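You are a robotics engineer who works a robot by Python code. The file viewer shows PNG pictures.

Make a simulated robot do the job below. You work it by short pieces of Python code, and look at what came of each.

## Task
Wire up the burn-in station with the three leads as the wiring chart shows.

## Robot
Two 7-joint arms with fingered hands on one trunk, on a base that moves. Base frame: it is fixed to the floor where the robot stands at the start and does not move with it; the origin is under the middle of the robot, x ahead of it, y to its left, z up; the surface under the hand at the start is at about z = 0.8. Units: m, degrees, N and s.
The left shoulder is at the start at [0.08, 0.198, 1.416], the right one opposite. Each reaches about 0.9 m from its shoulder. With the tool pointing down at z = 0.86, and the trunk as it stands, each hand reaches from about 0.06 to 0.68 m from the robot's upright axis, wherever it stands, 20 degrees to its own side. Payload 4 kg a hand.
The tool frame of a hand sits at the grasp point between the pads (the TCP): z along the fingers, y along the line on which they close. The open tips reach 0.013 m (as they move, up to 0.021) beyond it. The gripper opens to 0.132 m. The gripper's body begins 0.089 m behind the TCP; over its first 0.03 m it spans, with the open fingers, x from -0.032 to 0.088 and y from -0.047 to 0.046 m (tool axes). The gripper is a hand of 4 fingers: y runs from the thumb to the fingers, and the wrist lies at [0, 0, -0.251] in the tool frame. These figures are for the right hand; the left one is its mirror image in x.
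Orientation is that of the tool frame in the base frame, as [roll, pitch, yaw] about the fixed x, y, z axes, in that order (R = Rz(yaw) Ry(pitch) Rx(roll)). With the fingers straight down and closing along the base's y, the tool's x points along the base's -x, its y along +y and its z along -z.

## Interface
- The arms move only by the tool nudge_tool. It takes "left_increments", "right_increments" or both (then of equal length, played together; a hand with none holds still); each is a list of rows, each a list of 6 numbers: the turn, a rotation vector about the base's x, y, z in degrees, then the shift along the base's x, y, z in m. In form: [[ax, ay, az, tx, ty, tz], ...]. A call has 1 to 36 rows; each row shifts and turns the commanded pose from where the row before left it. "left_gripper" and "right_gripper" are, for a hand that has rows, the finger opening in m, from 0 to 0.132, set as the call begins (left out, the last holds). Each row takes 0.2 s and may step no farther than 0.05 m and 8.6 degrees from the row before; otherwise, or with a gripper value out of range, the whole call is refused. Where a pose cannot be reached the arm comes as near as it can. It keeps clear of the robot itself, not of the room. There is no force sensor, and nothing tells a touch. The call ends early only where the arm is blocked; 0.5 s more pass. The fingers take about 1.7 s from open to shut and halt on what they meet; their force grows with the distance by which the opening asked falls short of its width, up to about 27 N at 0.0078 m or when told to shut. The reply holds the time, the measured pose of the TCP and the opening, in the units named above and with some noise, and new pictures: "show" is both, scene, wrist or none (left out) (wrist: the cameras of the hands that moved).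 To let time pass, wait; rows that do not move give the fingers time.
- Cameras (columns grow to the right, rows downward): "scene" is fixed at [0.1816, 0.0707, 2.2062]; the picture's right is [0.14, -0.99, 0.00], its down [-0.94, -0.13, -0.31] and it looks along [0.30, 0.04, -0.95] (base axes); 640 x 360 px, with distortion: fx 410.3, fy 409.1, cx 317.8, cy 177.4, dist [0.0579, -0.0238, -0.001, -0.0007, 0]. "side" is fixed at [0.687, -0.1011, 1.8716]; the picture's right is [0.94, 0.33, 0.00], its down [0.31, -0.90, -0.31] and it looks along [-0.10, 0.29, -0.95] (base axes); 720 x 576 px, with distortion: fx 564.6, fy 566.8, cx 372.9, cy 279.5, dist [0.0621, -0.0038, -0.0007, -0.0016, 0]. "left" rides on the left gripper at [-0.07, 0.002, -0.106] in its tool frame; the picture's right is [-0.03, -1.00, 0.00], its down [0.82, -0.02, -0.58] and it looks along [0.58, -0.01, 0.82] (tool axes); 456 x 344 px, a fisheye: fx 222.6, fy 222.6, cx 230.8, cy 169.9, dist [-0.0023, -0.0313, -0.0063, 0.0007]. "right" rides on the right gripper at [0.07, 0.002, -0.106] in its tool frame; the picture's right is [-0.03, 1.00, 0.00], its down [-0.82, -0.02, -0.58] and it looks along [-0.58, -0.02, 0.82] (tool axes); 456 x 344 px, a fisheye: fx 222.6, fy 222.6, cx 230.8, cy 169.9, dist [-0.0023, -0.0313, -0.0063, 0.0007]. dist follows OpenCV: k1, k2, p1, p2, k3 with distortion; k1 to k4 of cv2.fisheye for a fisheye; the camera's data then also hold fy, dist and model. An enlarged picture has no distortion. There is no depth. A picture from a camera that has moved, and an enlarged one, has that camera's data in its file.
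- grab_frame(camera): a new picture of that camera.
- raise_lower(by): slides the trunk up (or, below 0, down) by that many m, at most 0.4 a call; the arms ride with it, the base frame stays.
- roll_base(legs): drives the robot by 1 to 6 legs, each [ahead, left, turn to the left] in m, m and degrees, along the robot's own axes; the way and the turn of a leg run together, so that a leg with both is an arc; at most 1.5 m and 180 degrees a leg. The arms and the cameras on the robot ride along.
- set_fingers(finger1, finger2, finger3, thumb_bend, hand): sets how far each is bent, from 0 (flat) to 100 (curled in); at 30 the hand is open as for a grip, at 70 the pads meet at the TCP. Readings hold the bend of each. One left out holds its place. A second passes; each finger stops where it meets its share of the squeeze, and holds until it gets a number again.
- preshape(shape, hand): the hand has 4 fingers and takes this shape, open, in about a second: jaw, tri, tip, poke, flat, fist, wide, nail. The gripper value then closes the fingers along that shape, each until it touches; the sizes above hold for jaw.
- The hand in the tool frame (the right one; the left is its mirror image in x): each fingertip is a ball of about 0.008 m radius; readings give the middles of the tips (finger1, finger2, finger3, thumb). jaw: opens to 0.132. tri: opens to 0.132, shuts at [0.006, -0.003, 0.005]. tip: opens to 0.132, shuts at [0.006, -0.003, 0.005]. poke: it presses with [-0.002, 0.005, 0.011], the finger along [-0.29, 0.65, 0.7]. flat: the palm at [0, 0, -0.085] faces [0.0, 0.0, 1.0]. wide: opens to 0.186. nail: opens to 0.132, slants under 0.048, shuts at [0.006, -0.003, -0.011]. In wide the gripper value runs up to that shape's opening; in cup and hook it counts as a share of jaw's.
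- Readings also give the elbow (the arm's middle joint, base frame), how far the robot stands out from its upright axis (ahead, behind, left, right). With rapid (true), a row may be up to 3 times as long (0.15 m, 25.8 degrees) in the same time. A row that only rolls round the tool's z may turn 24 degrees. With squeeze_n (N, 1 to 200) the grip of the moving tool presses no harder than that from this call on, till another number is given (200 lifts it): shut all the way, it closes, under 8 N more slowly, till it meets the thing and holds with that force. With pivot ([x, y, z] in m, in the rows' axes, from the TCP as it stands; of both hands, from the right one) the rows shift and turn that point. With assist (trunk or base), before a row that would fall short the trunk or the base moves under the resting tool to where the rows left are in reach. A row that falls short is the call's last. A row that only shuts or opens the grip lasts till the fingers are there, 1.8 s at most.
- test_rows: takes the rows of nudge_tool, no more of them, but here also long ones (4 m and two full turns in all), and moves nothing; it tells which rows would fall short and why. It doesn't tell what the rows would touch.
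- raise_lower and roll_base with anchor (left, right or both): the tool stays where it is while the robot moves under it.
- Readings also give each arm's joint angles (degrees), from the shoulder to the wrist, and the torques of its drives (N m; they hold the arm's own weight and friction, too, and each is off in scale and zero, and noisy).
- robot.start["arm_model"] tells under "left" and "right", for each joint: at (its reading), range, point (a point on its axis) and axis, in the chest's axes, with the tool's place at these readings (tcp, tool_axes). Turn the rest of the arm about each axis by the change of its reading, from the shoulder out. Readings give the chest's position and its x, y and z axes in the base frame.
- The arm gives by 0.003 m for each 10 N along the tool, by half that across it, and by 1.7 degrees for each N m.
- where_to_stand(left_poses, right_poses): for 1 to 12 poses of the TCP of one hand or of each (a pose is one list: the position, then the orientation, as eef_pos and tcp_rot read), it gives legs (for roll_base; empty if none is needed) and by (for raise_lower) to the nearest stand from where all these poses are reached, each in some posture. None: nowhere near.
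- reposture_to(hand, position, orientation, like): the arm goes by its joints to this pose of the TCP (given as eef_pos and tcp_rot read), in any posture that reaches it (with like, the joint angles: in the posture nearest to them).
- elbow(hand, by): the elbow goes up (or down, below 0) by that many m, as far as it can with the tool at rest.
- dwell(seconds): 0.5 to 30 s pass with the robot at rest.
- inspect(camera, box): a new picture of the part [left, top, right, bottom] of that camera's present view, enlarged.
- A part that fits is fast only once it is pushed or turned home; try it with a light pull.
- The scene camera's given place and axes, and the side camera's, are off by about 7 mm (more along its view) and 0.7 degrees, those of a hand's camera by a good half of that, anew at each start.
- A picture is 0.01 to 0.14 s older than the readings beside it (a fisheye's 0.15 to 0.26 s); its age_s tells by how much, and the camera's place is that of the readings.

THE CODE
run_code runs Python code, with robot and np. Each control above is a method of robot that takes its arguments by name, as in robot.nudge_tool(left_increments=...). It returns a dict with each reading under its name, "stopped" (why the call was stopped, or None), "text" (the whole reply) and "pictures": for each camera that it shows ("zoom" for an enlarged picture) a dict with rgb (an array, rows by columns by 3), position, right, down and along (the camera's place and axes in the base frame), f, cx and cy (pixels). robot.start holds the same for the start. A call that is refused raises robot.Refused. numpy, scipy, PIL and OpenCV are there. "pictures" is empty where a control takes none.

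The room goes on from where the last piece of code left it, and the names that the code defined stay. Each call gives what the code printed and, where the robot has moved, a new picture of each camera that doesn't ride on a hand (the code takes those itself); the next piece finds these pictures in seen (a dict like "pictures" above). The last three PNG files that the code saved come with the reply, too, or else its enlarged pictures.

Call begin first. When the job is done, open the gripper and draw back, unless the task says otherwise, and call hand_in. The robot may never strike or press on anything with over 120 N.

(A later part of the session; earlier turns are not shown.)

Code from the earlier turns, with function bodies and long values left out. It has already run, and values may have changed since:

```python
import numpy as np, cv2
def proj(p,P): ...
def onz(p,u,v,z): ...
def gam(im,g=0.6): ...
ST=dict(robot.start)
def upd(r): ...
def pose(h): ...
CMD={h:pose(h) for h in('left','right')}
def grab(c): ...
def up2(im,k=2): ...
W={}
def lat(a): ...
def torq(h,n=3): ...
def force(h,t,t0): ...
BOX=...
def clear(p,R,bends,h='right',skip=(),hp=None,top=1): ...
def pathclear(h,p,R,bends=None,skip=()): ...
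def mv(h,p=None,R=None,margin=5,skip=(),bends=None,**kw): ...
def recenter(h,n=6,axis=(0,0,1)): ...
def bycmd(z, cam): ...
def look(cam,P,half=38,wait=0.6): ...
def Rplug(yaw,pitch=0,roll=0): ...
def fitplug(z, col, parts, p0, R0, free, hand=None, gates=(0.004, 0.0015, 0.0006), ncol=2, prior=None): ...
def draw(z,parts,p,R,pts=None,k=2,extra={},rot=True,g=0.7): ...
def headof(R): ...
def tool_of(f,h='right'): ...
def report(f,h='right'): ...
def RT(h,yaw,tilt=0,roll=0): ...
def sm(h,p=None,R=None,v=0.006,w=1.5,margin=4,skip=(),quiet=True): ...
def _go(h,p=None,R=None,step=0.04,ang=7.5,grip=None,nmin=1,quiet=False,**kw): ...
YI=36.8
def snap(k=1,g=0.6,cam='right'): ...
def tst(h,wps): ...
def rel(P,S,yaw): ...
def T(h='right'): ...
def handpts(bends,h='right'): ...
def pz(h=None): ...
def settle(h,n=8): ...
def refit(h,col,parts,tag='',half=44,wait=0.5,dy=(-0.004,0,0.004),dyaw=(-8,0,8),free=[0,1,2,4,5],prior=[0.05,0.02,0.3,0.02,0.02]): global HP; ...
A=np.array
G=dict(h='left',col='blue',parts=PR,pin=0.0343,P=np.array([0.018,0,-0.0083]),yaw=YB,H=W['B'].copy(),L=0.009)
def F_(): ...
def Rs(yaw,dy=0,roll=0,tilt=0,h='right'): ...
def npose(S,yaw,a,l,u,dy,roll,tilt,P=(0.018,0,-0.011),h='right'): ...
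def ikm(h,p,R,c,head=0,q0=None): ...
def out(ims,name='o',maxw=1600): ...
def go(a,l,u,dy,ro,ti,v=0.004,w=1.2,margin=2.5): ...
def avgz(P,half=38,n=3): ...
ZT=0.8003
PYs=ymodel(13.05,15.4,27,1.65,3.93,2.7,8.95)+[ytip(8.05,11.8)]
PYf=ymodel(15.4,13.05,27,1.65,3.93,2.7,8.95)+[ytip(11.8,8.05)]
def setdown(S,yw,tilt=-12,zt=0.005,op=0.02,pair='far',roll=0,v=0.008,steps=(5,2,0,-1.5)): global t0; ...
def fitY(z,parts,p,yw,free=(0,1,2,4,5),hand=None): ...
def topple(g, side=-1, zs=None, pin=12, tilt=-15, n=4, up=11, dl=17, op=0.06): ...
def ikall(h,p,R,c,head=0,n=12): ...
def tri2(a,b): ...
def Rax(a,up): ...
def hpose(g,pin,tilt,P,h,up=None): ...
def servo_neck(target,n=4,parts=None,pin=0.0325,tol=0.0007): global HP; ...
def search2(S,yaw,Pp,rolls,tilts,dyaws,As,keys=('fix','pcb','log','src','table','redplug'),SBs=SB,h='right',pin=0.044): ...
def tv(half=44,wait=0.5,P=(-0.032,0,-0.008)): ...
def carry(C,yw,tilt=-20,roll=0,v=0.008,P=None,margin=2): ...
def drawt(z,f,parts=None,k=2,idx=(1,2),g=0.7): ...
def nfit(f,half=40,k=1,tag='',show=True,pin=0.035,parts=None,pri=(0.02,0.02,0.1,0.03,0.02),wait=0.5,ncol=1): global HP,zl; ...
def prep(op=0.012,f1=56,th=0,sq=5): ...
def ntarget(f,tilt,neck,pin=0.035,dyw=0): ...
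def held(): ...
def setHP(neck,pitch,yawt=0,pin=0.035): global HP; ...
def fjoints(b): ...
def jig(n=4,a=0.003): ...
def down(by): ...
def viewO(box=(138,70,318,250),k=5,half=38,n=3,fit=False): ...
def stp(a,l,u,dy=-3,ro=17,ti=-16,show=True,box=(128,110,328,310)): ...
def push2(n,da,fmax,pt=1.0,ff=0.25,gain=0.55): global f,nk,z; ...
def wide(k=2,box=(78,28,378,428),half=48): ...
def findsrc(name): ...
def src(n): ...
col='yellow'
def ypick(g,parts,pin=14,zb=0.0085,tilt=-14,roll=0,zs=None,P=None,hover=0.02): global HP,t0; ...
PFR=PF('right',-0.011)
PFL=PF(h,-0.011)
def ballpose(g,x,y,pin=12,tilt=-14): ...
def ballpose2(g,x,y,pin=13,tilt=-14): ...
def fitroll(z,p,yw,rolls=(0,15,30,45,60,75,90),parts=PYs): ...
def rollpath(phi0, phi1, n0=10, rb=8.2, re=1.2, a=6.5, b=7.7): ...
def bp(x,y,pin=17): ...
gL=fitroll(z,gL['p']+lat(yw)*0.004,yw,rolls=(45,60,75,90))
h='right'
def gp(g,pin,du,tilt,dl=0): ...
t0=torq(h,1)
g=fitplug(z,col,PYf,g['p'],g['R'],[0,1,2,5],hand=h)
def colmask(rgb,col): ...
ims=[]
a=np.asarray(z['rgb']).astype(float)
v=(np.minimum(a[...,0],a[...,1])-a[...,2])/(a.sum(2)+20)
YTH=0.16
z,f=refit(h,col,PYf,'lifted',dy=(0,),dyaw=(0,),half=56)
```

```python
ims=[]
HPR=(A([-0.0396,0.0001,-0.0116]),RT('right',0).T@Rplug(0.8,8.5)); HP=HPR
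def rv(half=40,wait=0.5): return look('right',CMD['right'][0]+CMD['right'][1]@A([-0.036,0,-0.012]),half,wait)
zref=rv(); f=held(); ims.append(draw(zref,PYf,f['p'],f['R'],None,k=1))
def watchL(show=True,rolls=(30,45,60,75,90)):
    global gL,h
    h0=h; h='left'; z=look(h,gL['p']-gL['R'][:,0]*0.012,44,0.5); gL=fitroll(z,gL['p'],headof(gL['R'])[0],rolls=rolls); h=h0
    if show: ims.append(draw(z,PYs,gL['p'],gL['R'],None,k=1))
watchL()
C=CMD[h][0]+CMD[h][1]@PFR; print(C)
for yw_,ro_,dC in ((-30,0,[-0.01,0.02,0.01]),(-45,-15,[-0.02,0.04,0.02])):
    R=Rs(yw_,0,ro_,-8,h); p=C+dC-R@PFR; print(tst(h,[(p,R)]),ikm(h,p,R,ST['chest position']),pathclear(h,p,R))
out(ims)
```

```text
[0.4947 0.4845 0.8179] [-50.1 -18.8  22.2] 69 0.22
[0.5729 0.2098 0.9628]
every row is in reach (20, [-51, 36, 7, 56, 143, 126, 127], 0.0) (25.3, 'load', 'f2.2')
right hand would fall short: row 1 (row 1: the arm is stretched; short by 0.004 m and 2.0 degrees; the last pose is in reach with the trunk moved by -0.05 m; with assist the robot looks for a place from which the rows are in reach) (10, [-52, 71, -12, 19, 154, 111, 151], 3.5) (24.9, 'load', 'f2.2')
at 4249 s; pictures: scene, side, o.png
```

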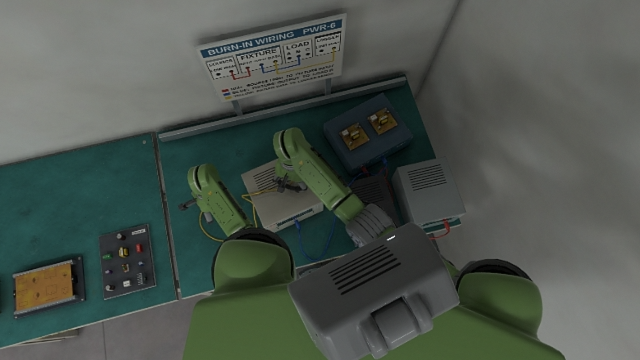

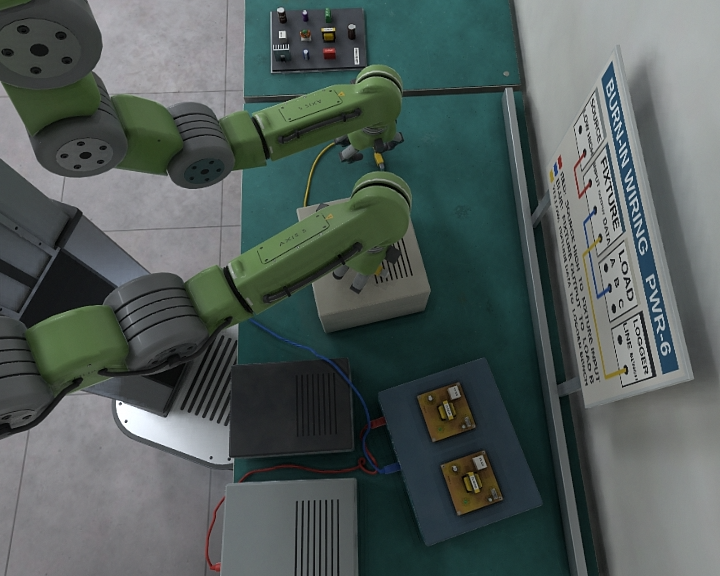

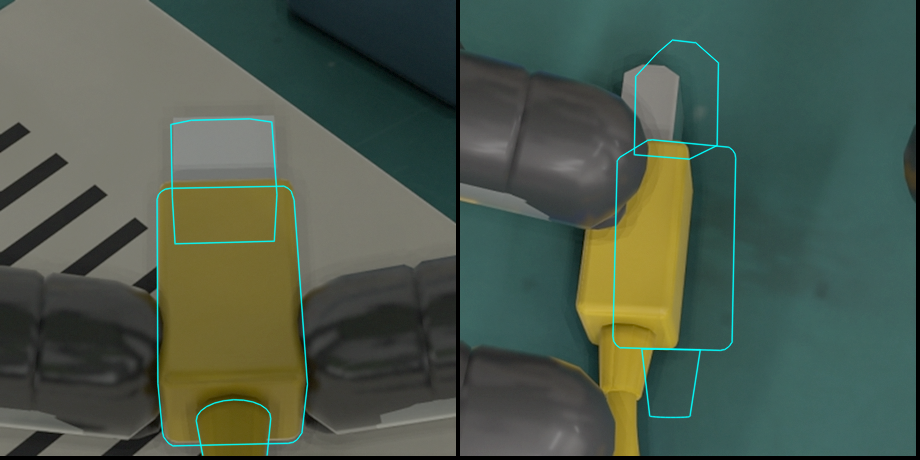

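```python
ims=[]; h='left'
_go(h,CMD[h][0]-lat(-50)*0.014+[0,0,0.003],nmin=3,quiet=True)
z=look(h,A([0.492,0.493,0.808]),44,0.5); gL=fitroll(z,A([0.4997,0.4847,0.808]),-50,rolls=(0,15)); ims.append(draw(z,PYs,gL['p'],gL['R'],None,k=1))
assert gL['n']>300
gL['R']=Rplug(headof(gL['R'])[0]); gL['p'][2]=ZT+0.0077
f=ypick(gL,PYs,pin=15,zb=0.0092); out(ims); print(ST['left_joint angles'])
```

```text
[0.5015 0.4852 0.8086] [-53.   -5.    1.3] 479 0.1
recenter [-0.3  0.2  1.7] [-0.39  0.19 -0.11] sd [0.5 0.8 0.3]
[0.5002 0.4846 0.808 ] -52.6 512 0.09
   free z [0.4999 0.4851 0.8101] [-52.6   5.6] 516 0.09
[-0.3 -0.6 -0.3]
  in tool: front mm [ 32.86   0.18 -13.89] axis [ 0.97   0.002 -0.242] pitch(up+) 14.0 n 448 rms 0.10
[44.3, -5.9, 35.2, 51.6, 14.4, -95.0, -155.3]
at 4257 s; pictures: scene, side, o.png
```

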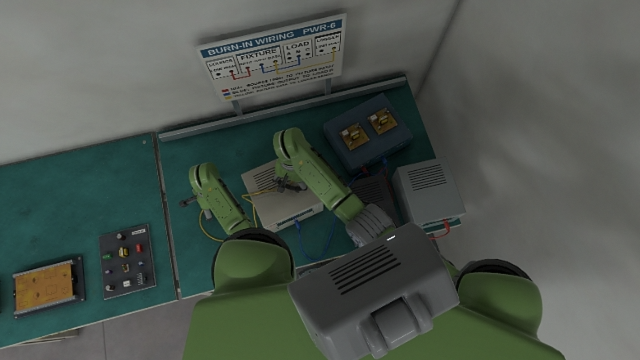

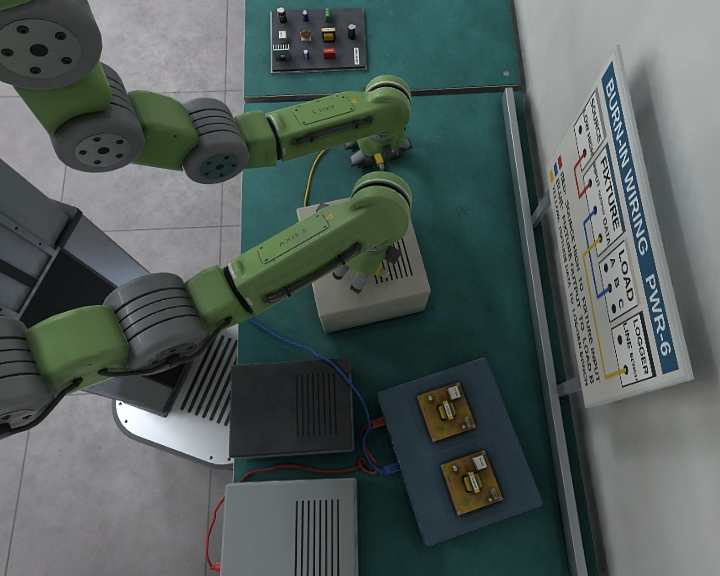

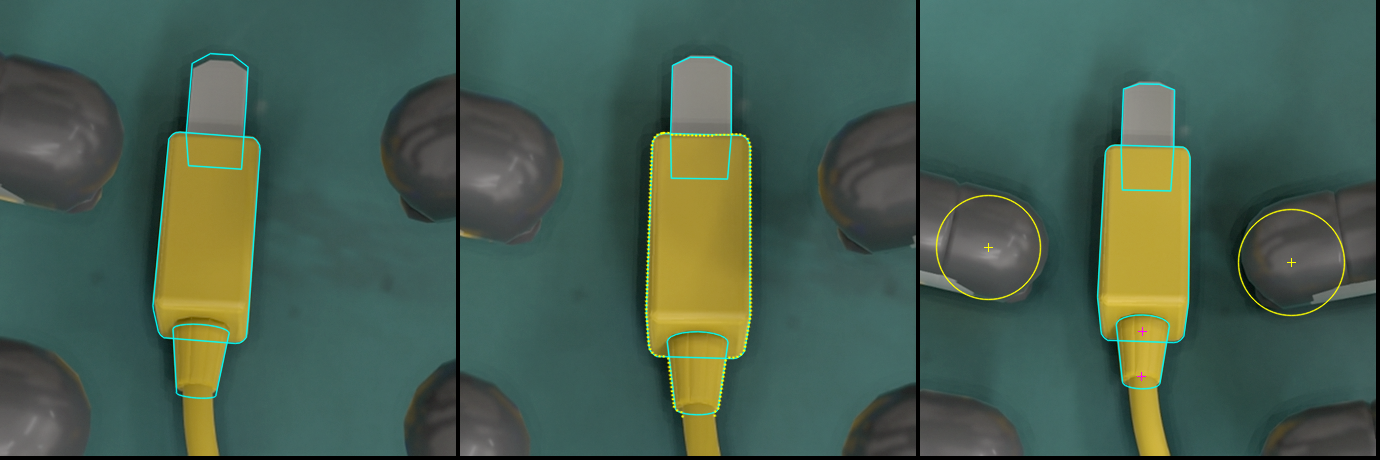

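```python
ims=[]
upd(robot.nudge_tool(left_increments=[[0]*6],left_gripper=0.0,squeeze_n=15)); print(settle(h))
sm(h,CMD[h][0]+[0,0,0.02],v=0.004,margin=-5)
z,f=refit(h,col,PYs,'lifted',dy=(0,),dyaw=(0,),half=56); HPL=HP
carry([0.47,0.49,0.90],-25,tilt=-14,P=PFL,v=0.008); print(ST['left_joint angles'])
carry([0.47,0.47,0.99],0,tilt=-14,P=PFL,v=0.008); print(ST['left_joint angles'])
z,f=refit(h,col,PYs,'up',dy=(0,),dyaw=(0,),half=56); HPL=HP
ims.append(snap(1,0.6,'left')); ims.append(snap(1,0.6,'right')); print(T('right')); out(ims)
```

```text
[[-17.3, 5.0, -8.8], [17.6, 12.7, -12.1], [18.2, -11.9, -12.0], [-18.1, -6.0, -10.4]]
lifted  in tool: front mm [ 32.75   0.16 -15.82] axis [ 0.946 -0.    -0.325] pitch(up+) 19.0 n 217 rms 0.08
     pz (np.float64(-10.75), np.float64(15.6)) tips [[17.6, 12.7, -12.1], [18.2, -11.9, -12.0]]
[45.9, -16.2, 53.6, 56.0, 27.8, -120.8, -120.6]
[45.3, -24.8, 78.3, 47.6, 45.7, -143.4, -81.4]
up  in tool: front mm [ 32.83   0.12 -16.  ] axis [ 0.934 -0.002 -0.358] pitch(up+) 21.0 n 217 rms 0.08
     pz (np.float64(-10.3), np.float64(15.9)) tips [[17.6, 12.7, -12.1], [18.2, -11.9, -12.0]]
[[17.7, 2.6, -11.0], [-18.6, 13.5, -11.9], [-17.7, -13.4, -12.0], [18.8, -5.7, -11.5]]
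at 4271 s; pictures: scene, side, o.png
```

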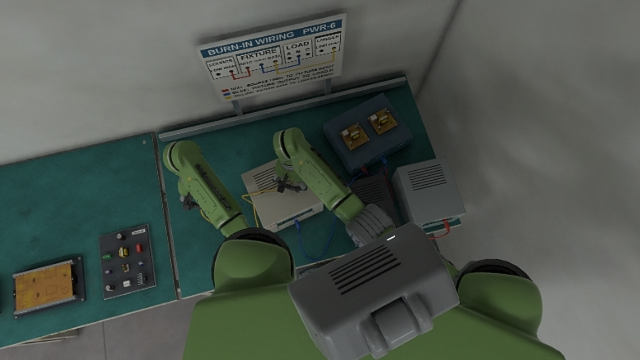

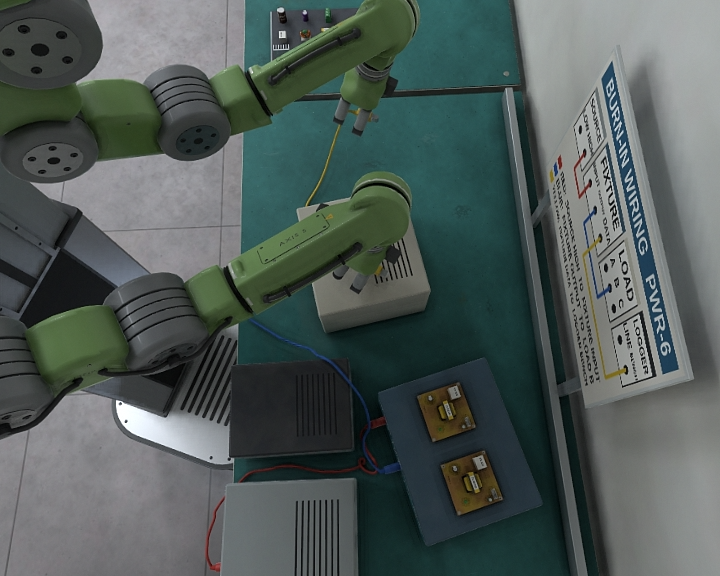

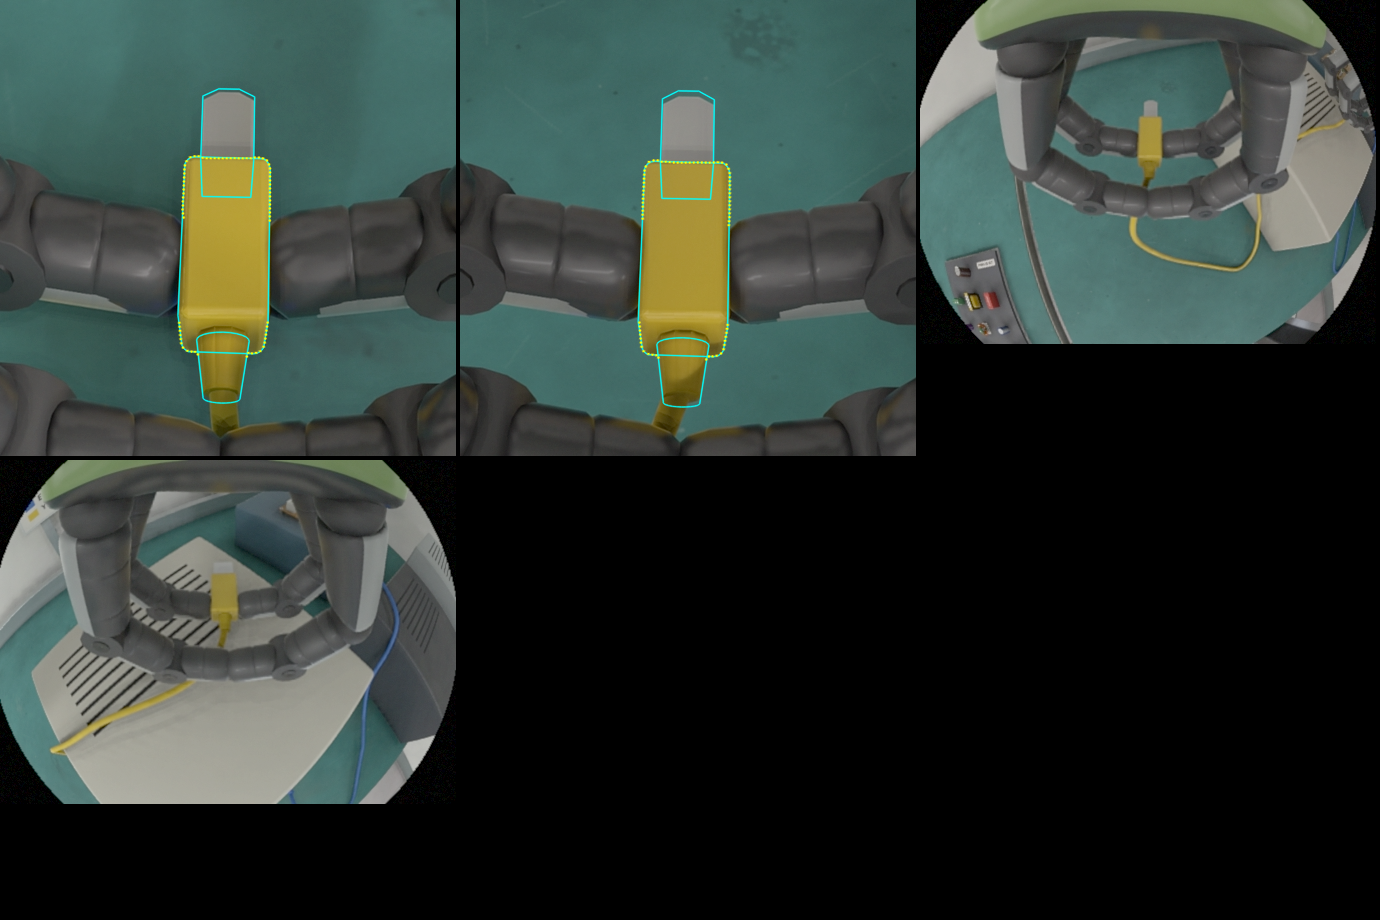

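```python
ims=[]; h='right'; HP=HPR
carry([0.585,0.18,0.985],5,tilt=-8,P=PFR,v=0.006); print(ST['right_joint angles'])
z=rv(); ims.append(draw(z,PYf,held()['p'],held()['R'],None,k=1))
for i in range(3):
    upd(robot.set_fingers(thumb_bend=0,hand=h)); print(settle(h),ST['right_bend'])
    if ST['right_fingertips'][3][1]<-0.097: break
for i in range(3):
    upd(robot.set_fingers(finger1=100,hand=h)); print(settle(h),ST['right_bend'])
    if ST['right_fingertips'][0][2]<-0.041: break
z=rv(); ims.append(draw(z,PYf,held()['p'],held()['R'],None,k=1)); ims.append(snap(1,0.6,h)); out(ims)
```

```text
[-46.5, 23.1, 34.5, 41.3, 137.0, 132.5, 83.5]
[[18.1, -20.7, -31.1], [-18.6, 13.5, -11.9], [-17.7, -13.4, -12.0], [17.3, -98.3, -10.0]] [93.0, 73.0, 72.0, 0.0]
[[17.8, -22.3, -44.6], [-18.6, 13.5, -11.9], [-17.7, -13.4, -12.0], [17.7, -98.2, -9.6]] [100.0, 73.0, 72.0, 1.0]
at 4280 s; pictures: scene, side, o.png
```

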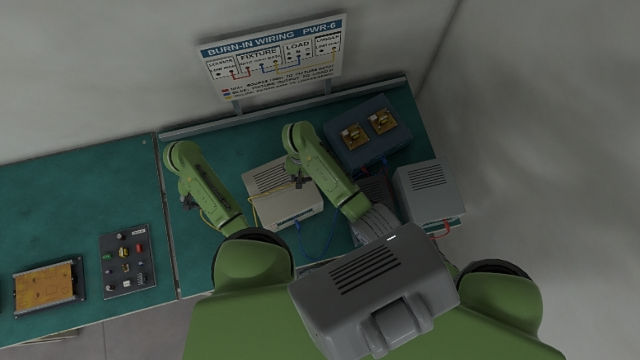

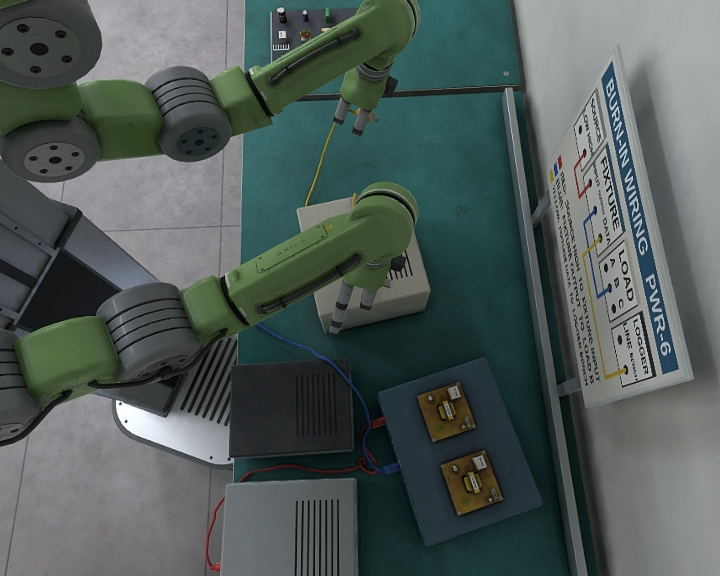

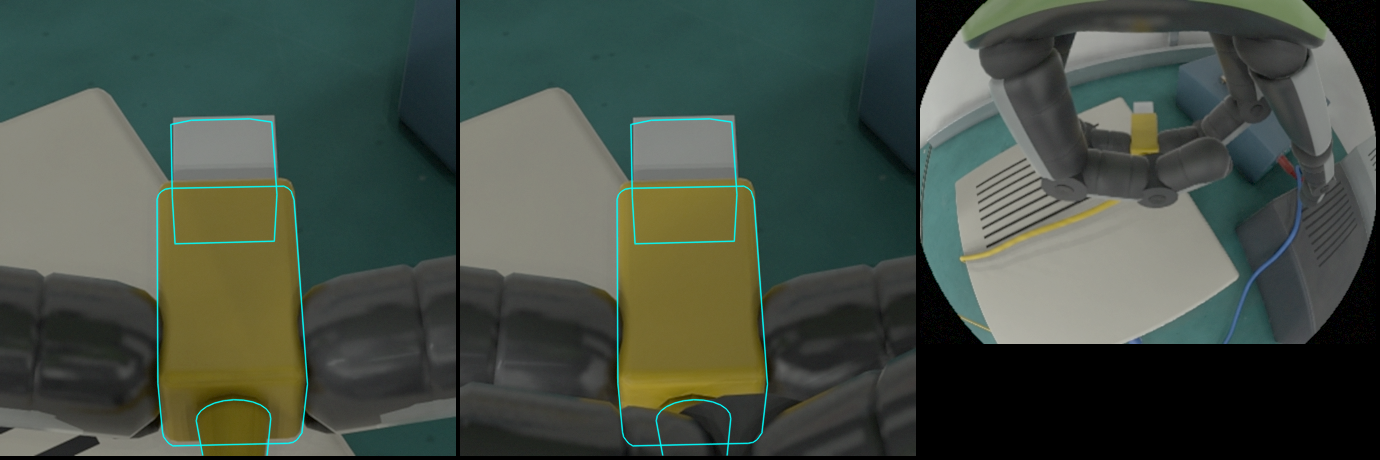

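```python
ims=[]
def chk(): 
    z=rv(); ims.append(draw(z,PYf,CMD['right'][0]+CMD['right'][1]@HPR[0],CMD['right'][1]@HPR[1],None,k=1)); return z
h='left'; carry([0.50,0.44,1.06],0,tilt=-8,P=PFL,v=0.008); print(ST['left_joint angles'])
h='right'; carry([0.64,0.04,1.0],22,tilt=-8,P=PFR,v=0.008); print(ST['right_joint angles'])
h='left'; carry([0.57,0.31,1.07],5,tilt=-4,P=PFL,v=0.008); print(ST['left_joint angles'])
h='right'; chk(); ims.append(snap(1,0.6,'right')); ims.append(snap(1,0.6,'left'))
D=W['DATA']; p,R=npose(D,YI,-50,0,135,0,0,-8.5,PFR,'right'); print(tst(h,[(p,R)]),ikm(h,p,R,ST['chest position']),pathclear(h,p,R))
out(ims)
```

```text
[41.5, -31.0, 92.2, 48.0, 59.7, -154.8, -67.6]
[-31.0, 7.5, 54.9, 39.3, 126.4, 141.4, 44.0]
[19.7, -36.4, 95.6, 53.6, 68.1, -158.9, -35.4]
every row is in reach (30, [-4, 16, 47, 35, 126, 133, 7], 0.0) (57.7, 'src', 'f4.2')
at 4295 s; pictures: scene, side, o.png
```

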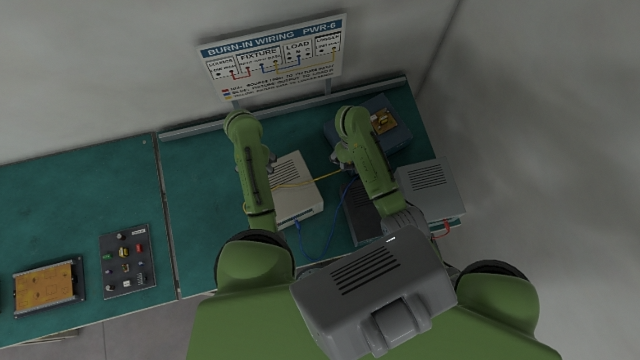

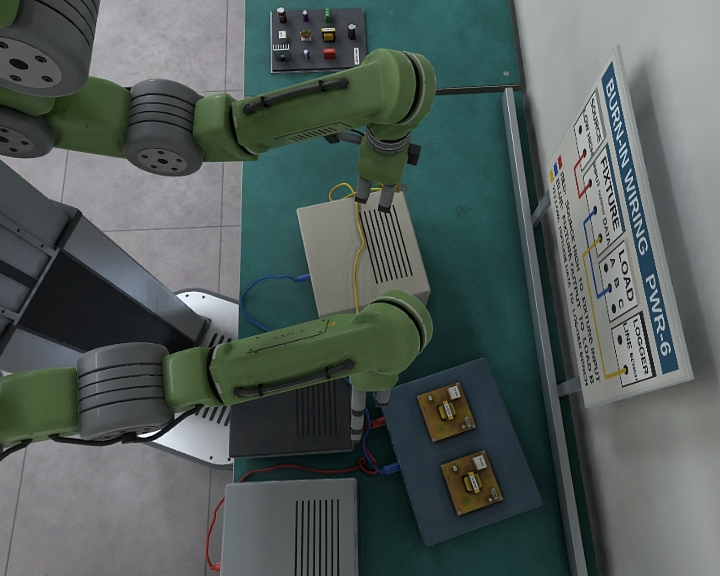

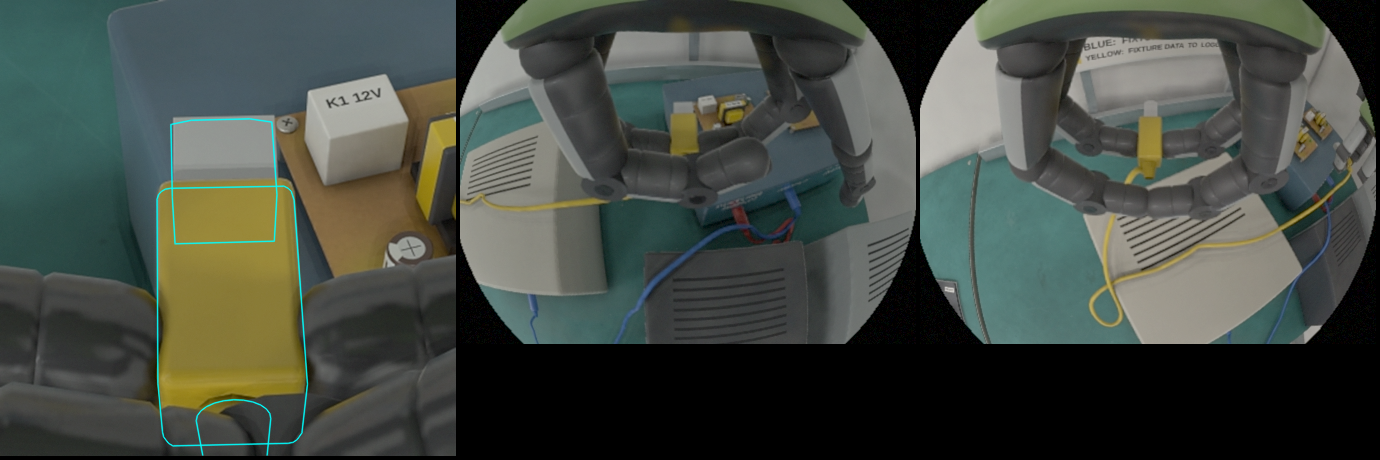

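```python
ims=[]
h='right'; carry([0.69,-0.08,0.995],30,tilt=-8.5,P=PFR,v=0.007); ims.append(snap(1,0.6,'left'))
p,R=npose(D,YI,-50,0,135,0,0,-8.5,PFR,'right'); sm(h,p,R,v=0.007,w=2); print(ST['right_joint angles'])
ims.append(snap(1,0.6,'left')); chk(); ims.append(snap(1,0.6,'right')); out(ims)
```

```text
[-5.1, 13.9, 54.6, 27.4, 129.0, 129.3, 10.3]
at 4305 s; pictures: scene, side, o.png
```

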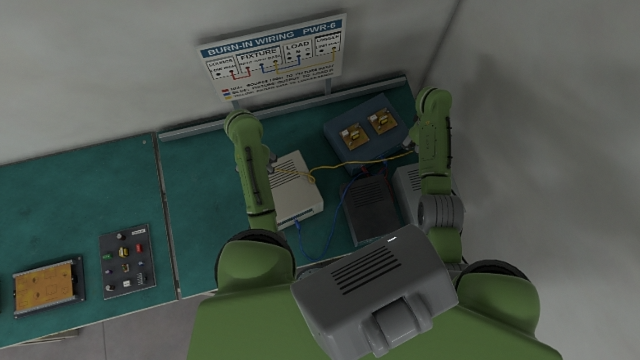

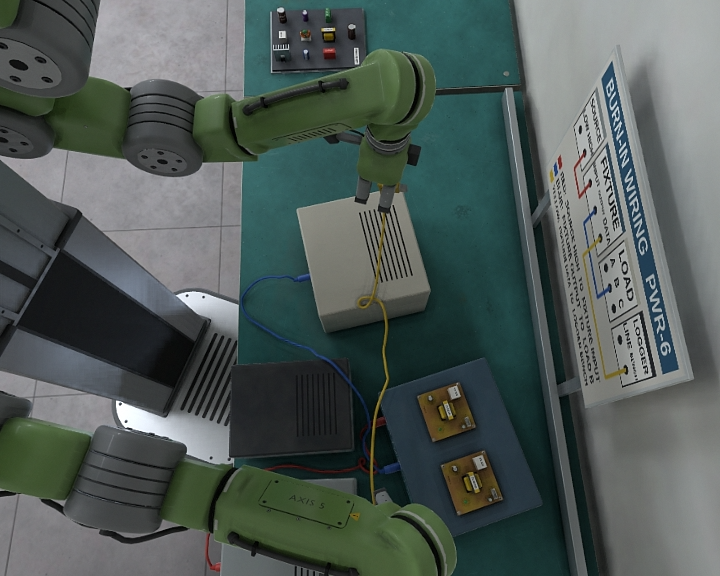

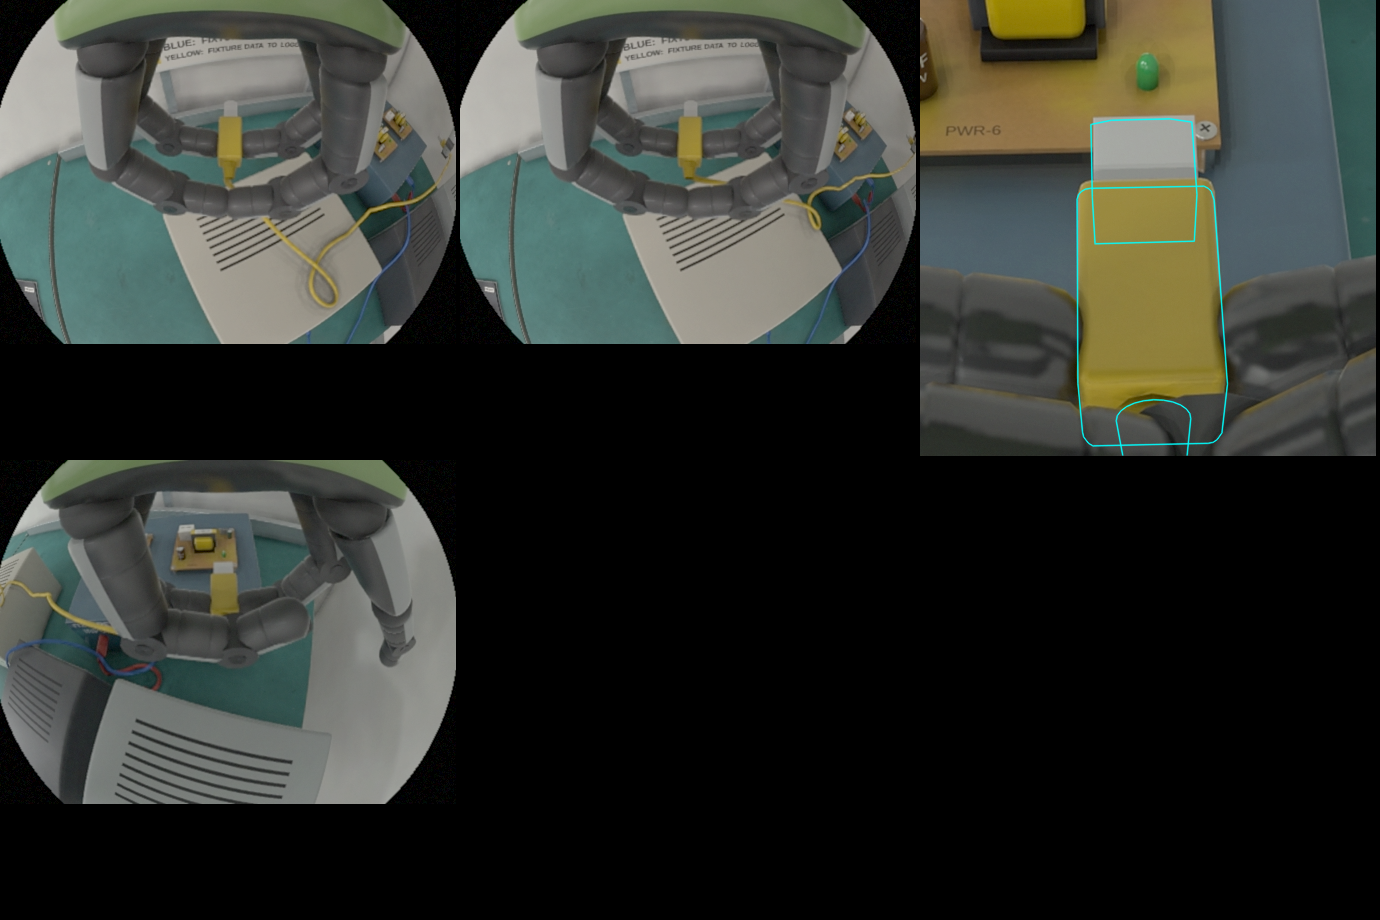

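```python
ims=[]
h='left'; R=Rs(5,0,0,0,h); p=A([0.62,0.22,1.05])-R@PFL; print(tst(h,[(p,R)]),ikm(h,p,R,ST['chest position']))
carry([0.62,0.22,1.05],5,tilt=0,P=PFL,v=0.008); print(ST['left_joint angles'])
h='right'; HP=HPR
hpI=handpts([100,('n',0.0135),('n',0.0135),0],'right')
G.update(H=D.copy(),yaw=YI,P=PFR,h='right',parts=PYf,col='yellow',L=0.014,pin=0.022,cur=[-50,0,135,0,0,-8.5])
p,R=npose(D,YI,-50,0,135,0,0,-8.5,PFR,'right')
for a in (-44,-47,-50):
    print(a,[clear(npose(D,YI,a,0,u,0,0,-8.5,PFR,'right')[0],R,None,'right',(),hpI) for u in (100,70,40,20,0)])
ims.append(snap(1,0.6,'left')); out(ims)
```

```text
every row is in reach (12, [4, -27, 82, 59, 63, -151, -27], 0.0)
[4.7, -29.0, 84.9, 56.9, 61.1, -149.1, -28.3]
-44 [(37.4, 'src', 'f1.1'), (16.3, 'src', 'f1.0'), (8.8, 'src', 'f1.0'), (8.8, 'src', 'f1.0'), (6.0, 'src', 'palm')]
-47 [(35.8, 'src', 'f1.1'), (14.4, 'src', 'f1.0'), (6.0, 'src', 'f1.0'), (6.0, 'src', 'f1.0'), (3.1, 'src', 'palm')]
-50 [(34.4, 'src', 'f1.1'), (12.3, 'src', 'f1.1'), (3.1, 'src', 'f1.0'), (3.1, 'src', 'f1.0'), (0.2, 'src', 'palm')]
at 4310 s; pictures: scene, side, o.png
```

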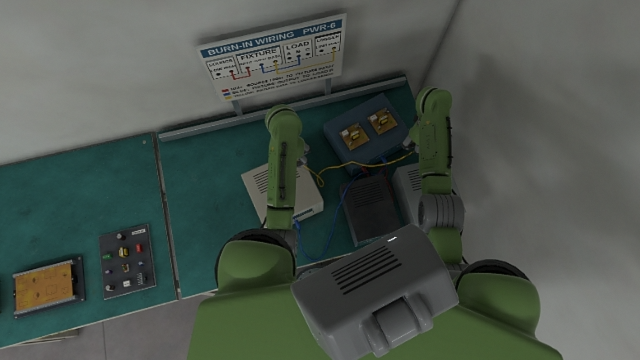

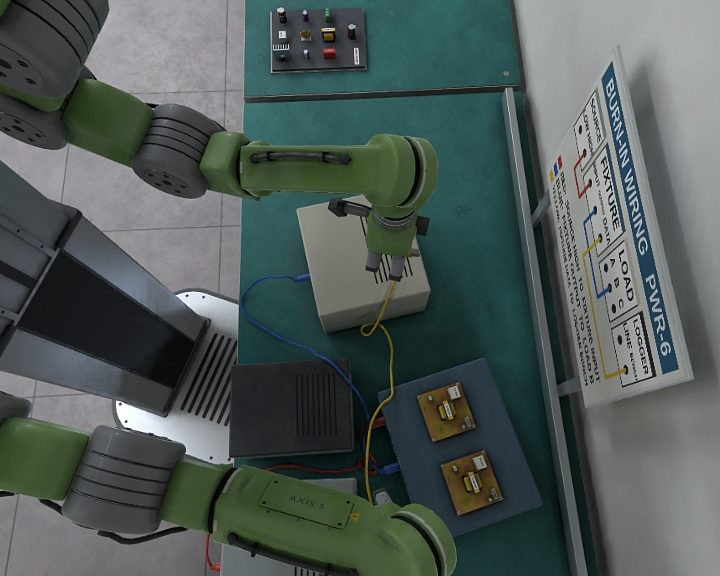

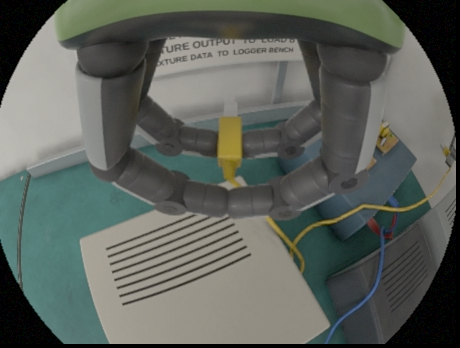

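```python
ims=[]; h='right'
print(go(-45,16,135,0,0,-8.5,v=0.005)); recenter(h,4)
down(-0.04); ims.append(snap(1,0.6,h))
down(-0.025); ims.append(snap(1,0.6,h)); chk()
print(pose('left')[0]); out(ims)
```

```text
(60.0, 'src', 'f2.2')
recenter [ 0.1 -1.1  0.2] [ 0.16 -0.01  0.06] sd [0.2 0.5 0.4]
down [-45, 16, 95.0, 0, 0, -8.5] (35.6, 'src', 'f1.1') err [ 0.45 -0.9  -0.58] 1.377 [-4.2, 18.6, 51.9, 23.7, 130.3, 126.3, 11.6] None
down [-45, 16, 70.0, 0, 0, -8.5] (19.0, 'src', 'f1.0') err [ 0.03 -0.83  0.62] 1.3524 [-4.2, 18.7, 51.6, 23.6, 130.5, 126.0, 11.8] None
[0.6048 0.2168 0.972 ]
at 4319 s; pictures: scene, side, o.png
```

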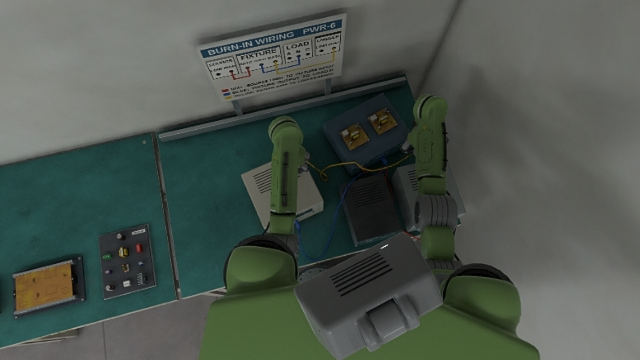

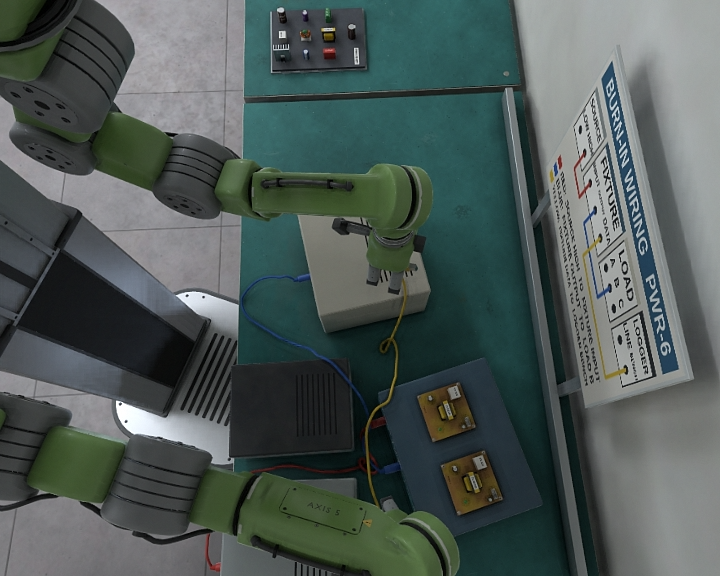

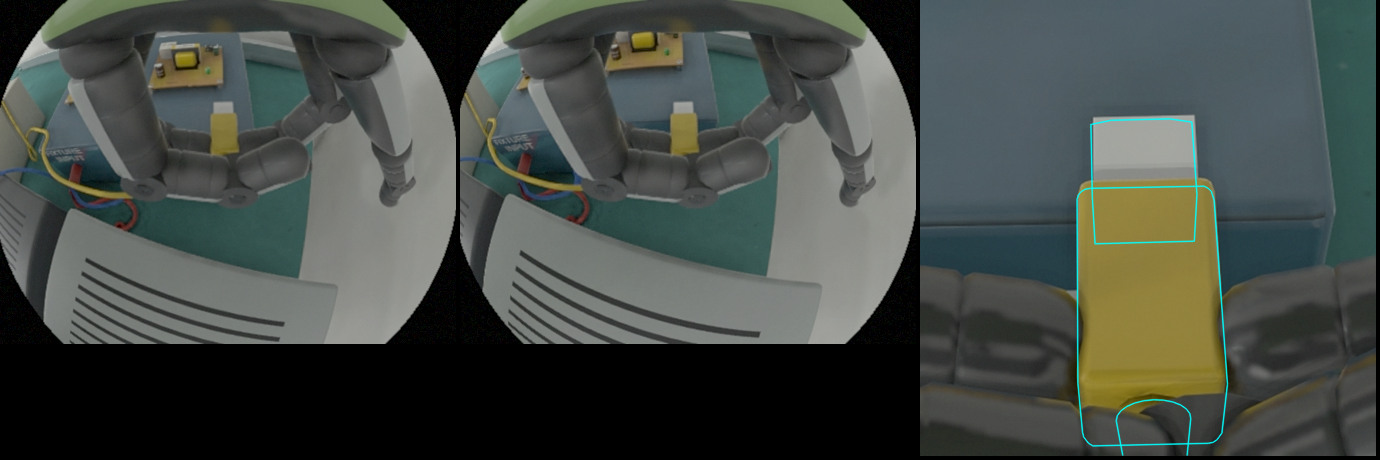

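```python
ims=[]
def boxedges(k):
    c,Rb,hs=BOX[k]; E=[]
    for i in range(3):
        j,l=[(1,2),(0,2),(0,1)][i]
        for a in (-1,1):
            for b in (-1,1):
                t=np.linspace(-1,1,40)[:,None]; E.append(c+t*Rb[:,i]*hs[i]+a*Rb[:,j]*hs[j]+b*Rb[:,l]*hs[l])
    return E
def ovl(cam,keys,k=2,extra=()):
    c=bycmd(grab(cam),cam); im=up2(gam(c['rgb'],0.6),k).copy()
    for key in keys:
        for e in boxedges(key):
            ok=((e-c['position'])@c['along'])>0.0
            for u,v in proj(c,e[ok]): cv2.circle(im,(int((u+.5)*k),int((v+.5)*k)),1,(0,255,255),-1)
    for P in extra:
        u,v=proj(c,P)[0]; cv2.drawMarker(im,(int((u+.5)*k),int((v+.5)*k)),(255,0,255),cv2.MARKER_CROSS,11,1)
    return np.ascontiguousarray(np.rot90(im,2))
ims.append(ovl('right',('fix','src'),3,[W['INPUT'],W['OUTPUT'],D])); out(ims)
z=rv(); 
for u in (20,100,380):
    print(rel(onz(z,455-u,455-(224-(u-20)*0.016),0.886),D,YI))
```

```text
[ -1.55 -13.05  41.5 ]
[-1.55 -1.58 41.5 ]
[-1.56 38.75 41.5 ]
at 4320 s; pictures: scene, side, o.png
```

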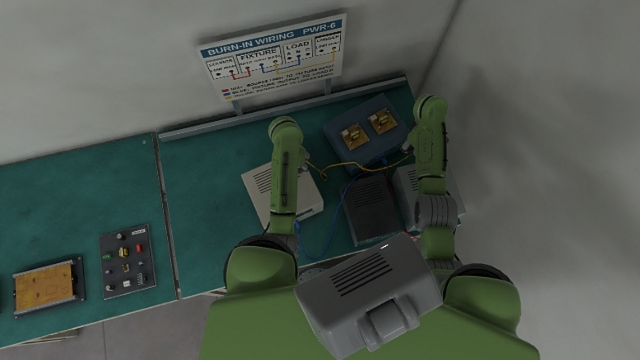

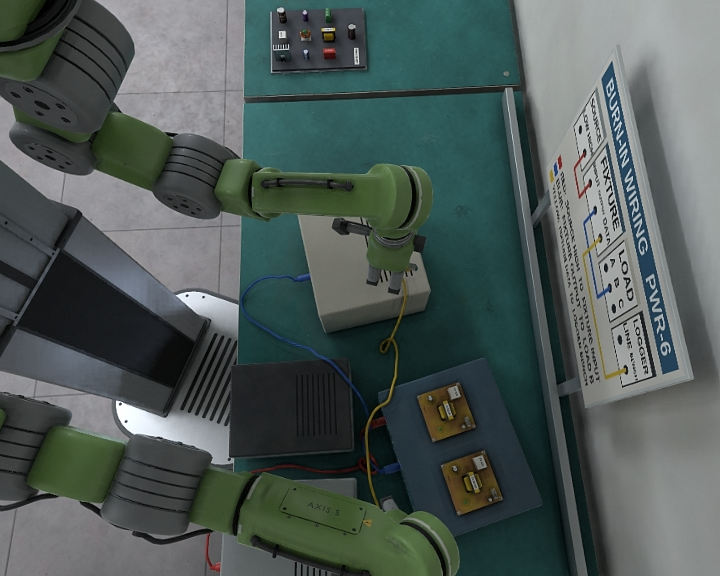

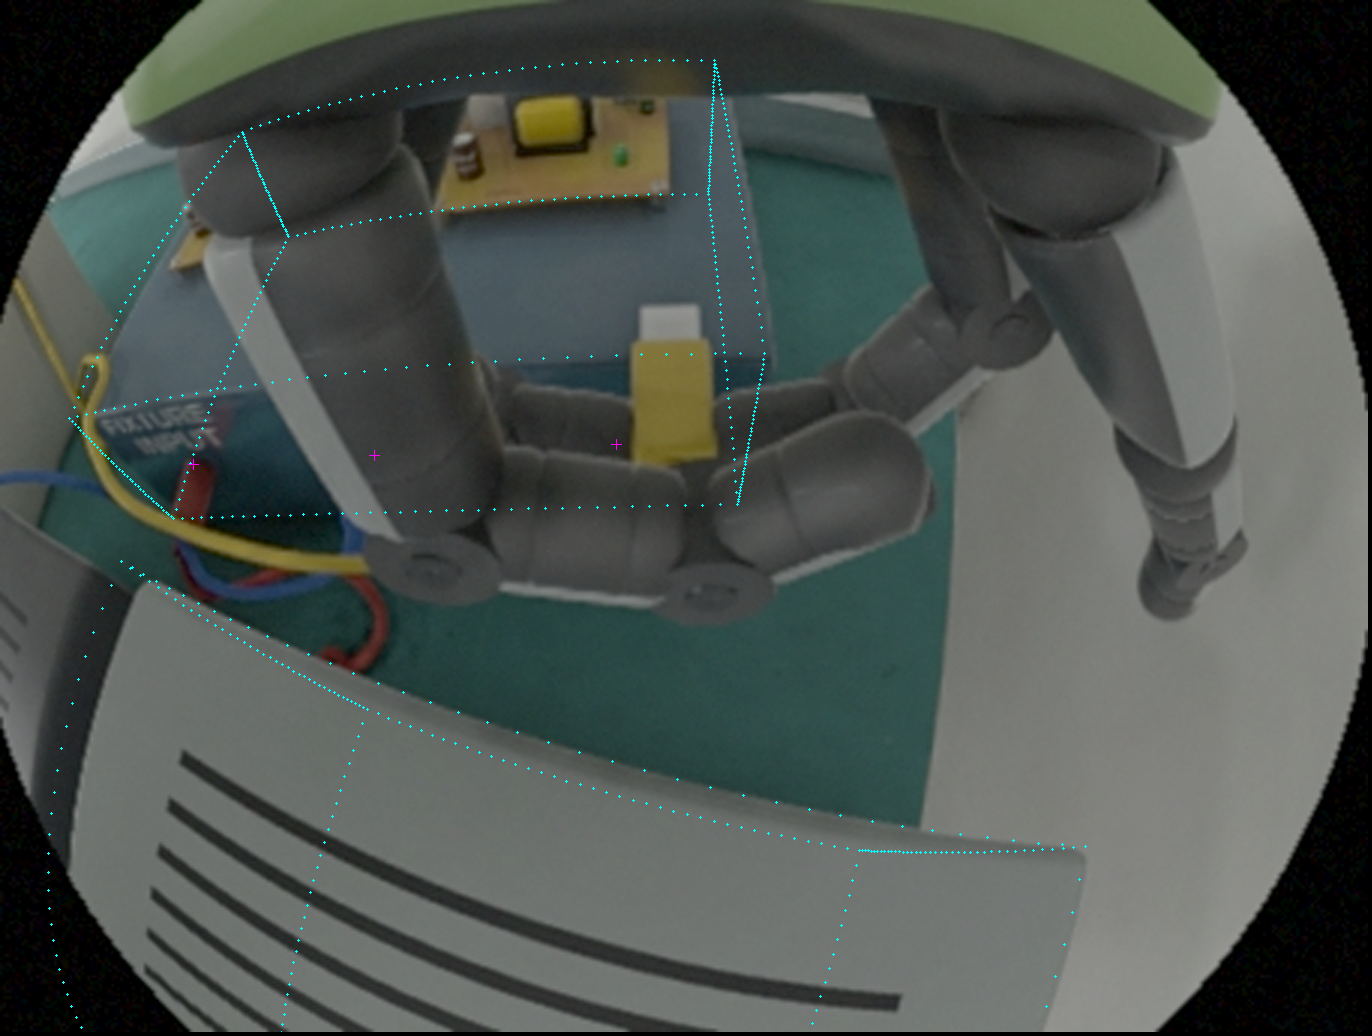

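```python
ims=[]; t0=torq(h,2)
for u in (45,25,8):
    print(u,go(-45,16,u,0,0,-8.5,v=0.004),F_(),ST['right_joint angles'])
    if u<30: z=avgz(D+lat(YI)*0.006,40,2); ims.append(draw(z,None,None,None,k=2,extra={'D':D},g=0.55))
out(ims,maxw=1900); src('F_'); src('avgz'); src('enh')
```

```text
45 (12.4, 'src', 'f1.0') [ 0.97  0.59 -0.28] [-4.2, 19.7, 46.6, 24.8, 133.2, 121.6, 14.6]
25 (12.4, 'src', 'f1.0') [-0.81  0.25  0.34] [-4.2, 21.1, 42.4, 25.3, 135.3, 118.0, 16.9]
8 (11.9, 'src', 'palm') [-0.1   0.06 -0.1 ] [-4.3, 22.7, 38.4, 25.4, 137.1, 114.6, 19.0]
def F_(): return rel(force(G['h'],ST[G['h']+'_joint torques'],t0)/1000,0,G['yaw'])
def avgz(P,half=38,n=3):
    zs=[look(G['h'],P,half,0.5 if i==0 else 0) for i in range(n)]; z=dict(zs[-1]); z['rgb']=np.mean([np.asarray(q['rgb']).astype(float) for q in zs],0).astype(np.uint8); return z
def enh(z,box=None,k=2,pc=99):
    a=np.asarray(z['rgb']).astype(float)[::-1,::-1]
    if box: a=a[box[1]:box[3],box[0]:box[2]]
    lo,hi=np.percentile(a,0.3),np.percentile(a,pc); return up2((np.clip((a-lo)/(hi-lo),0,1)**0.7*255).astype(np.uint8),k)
at 4330 s; pictures: scene, side, o.png
```

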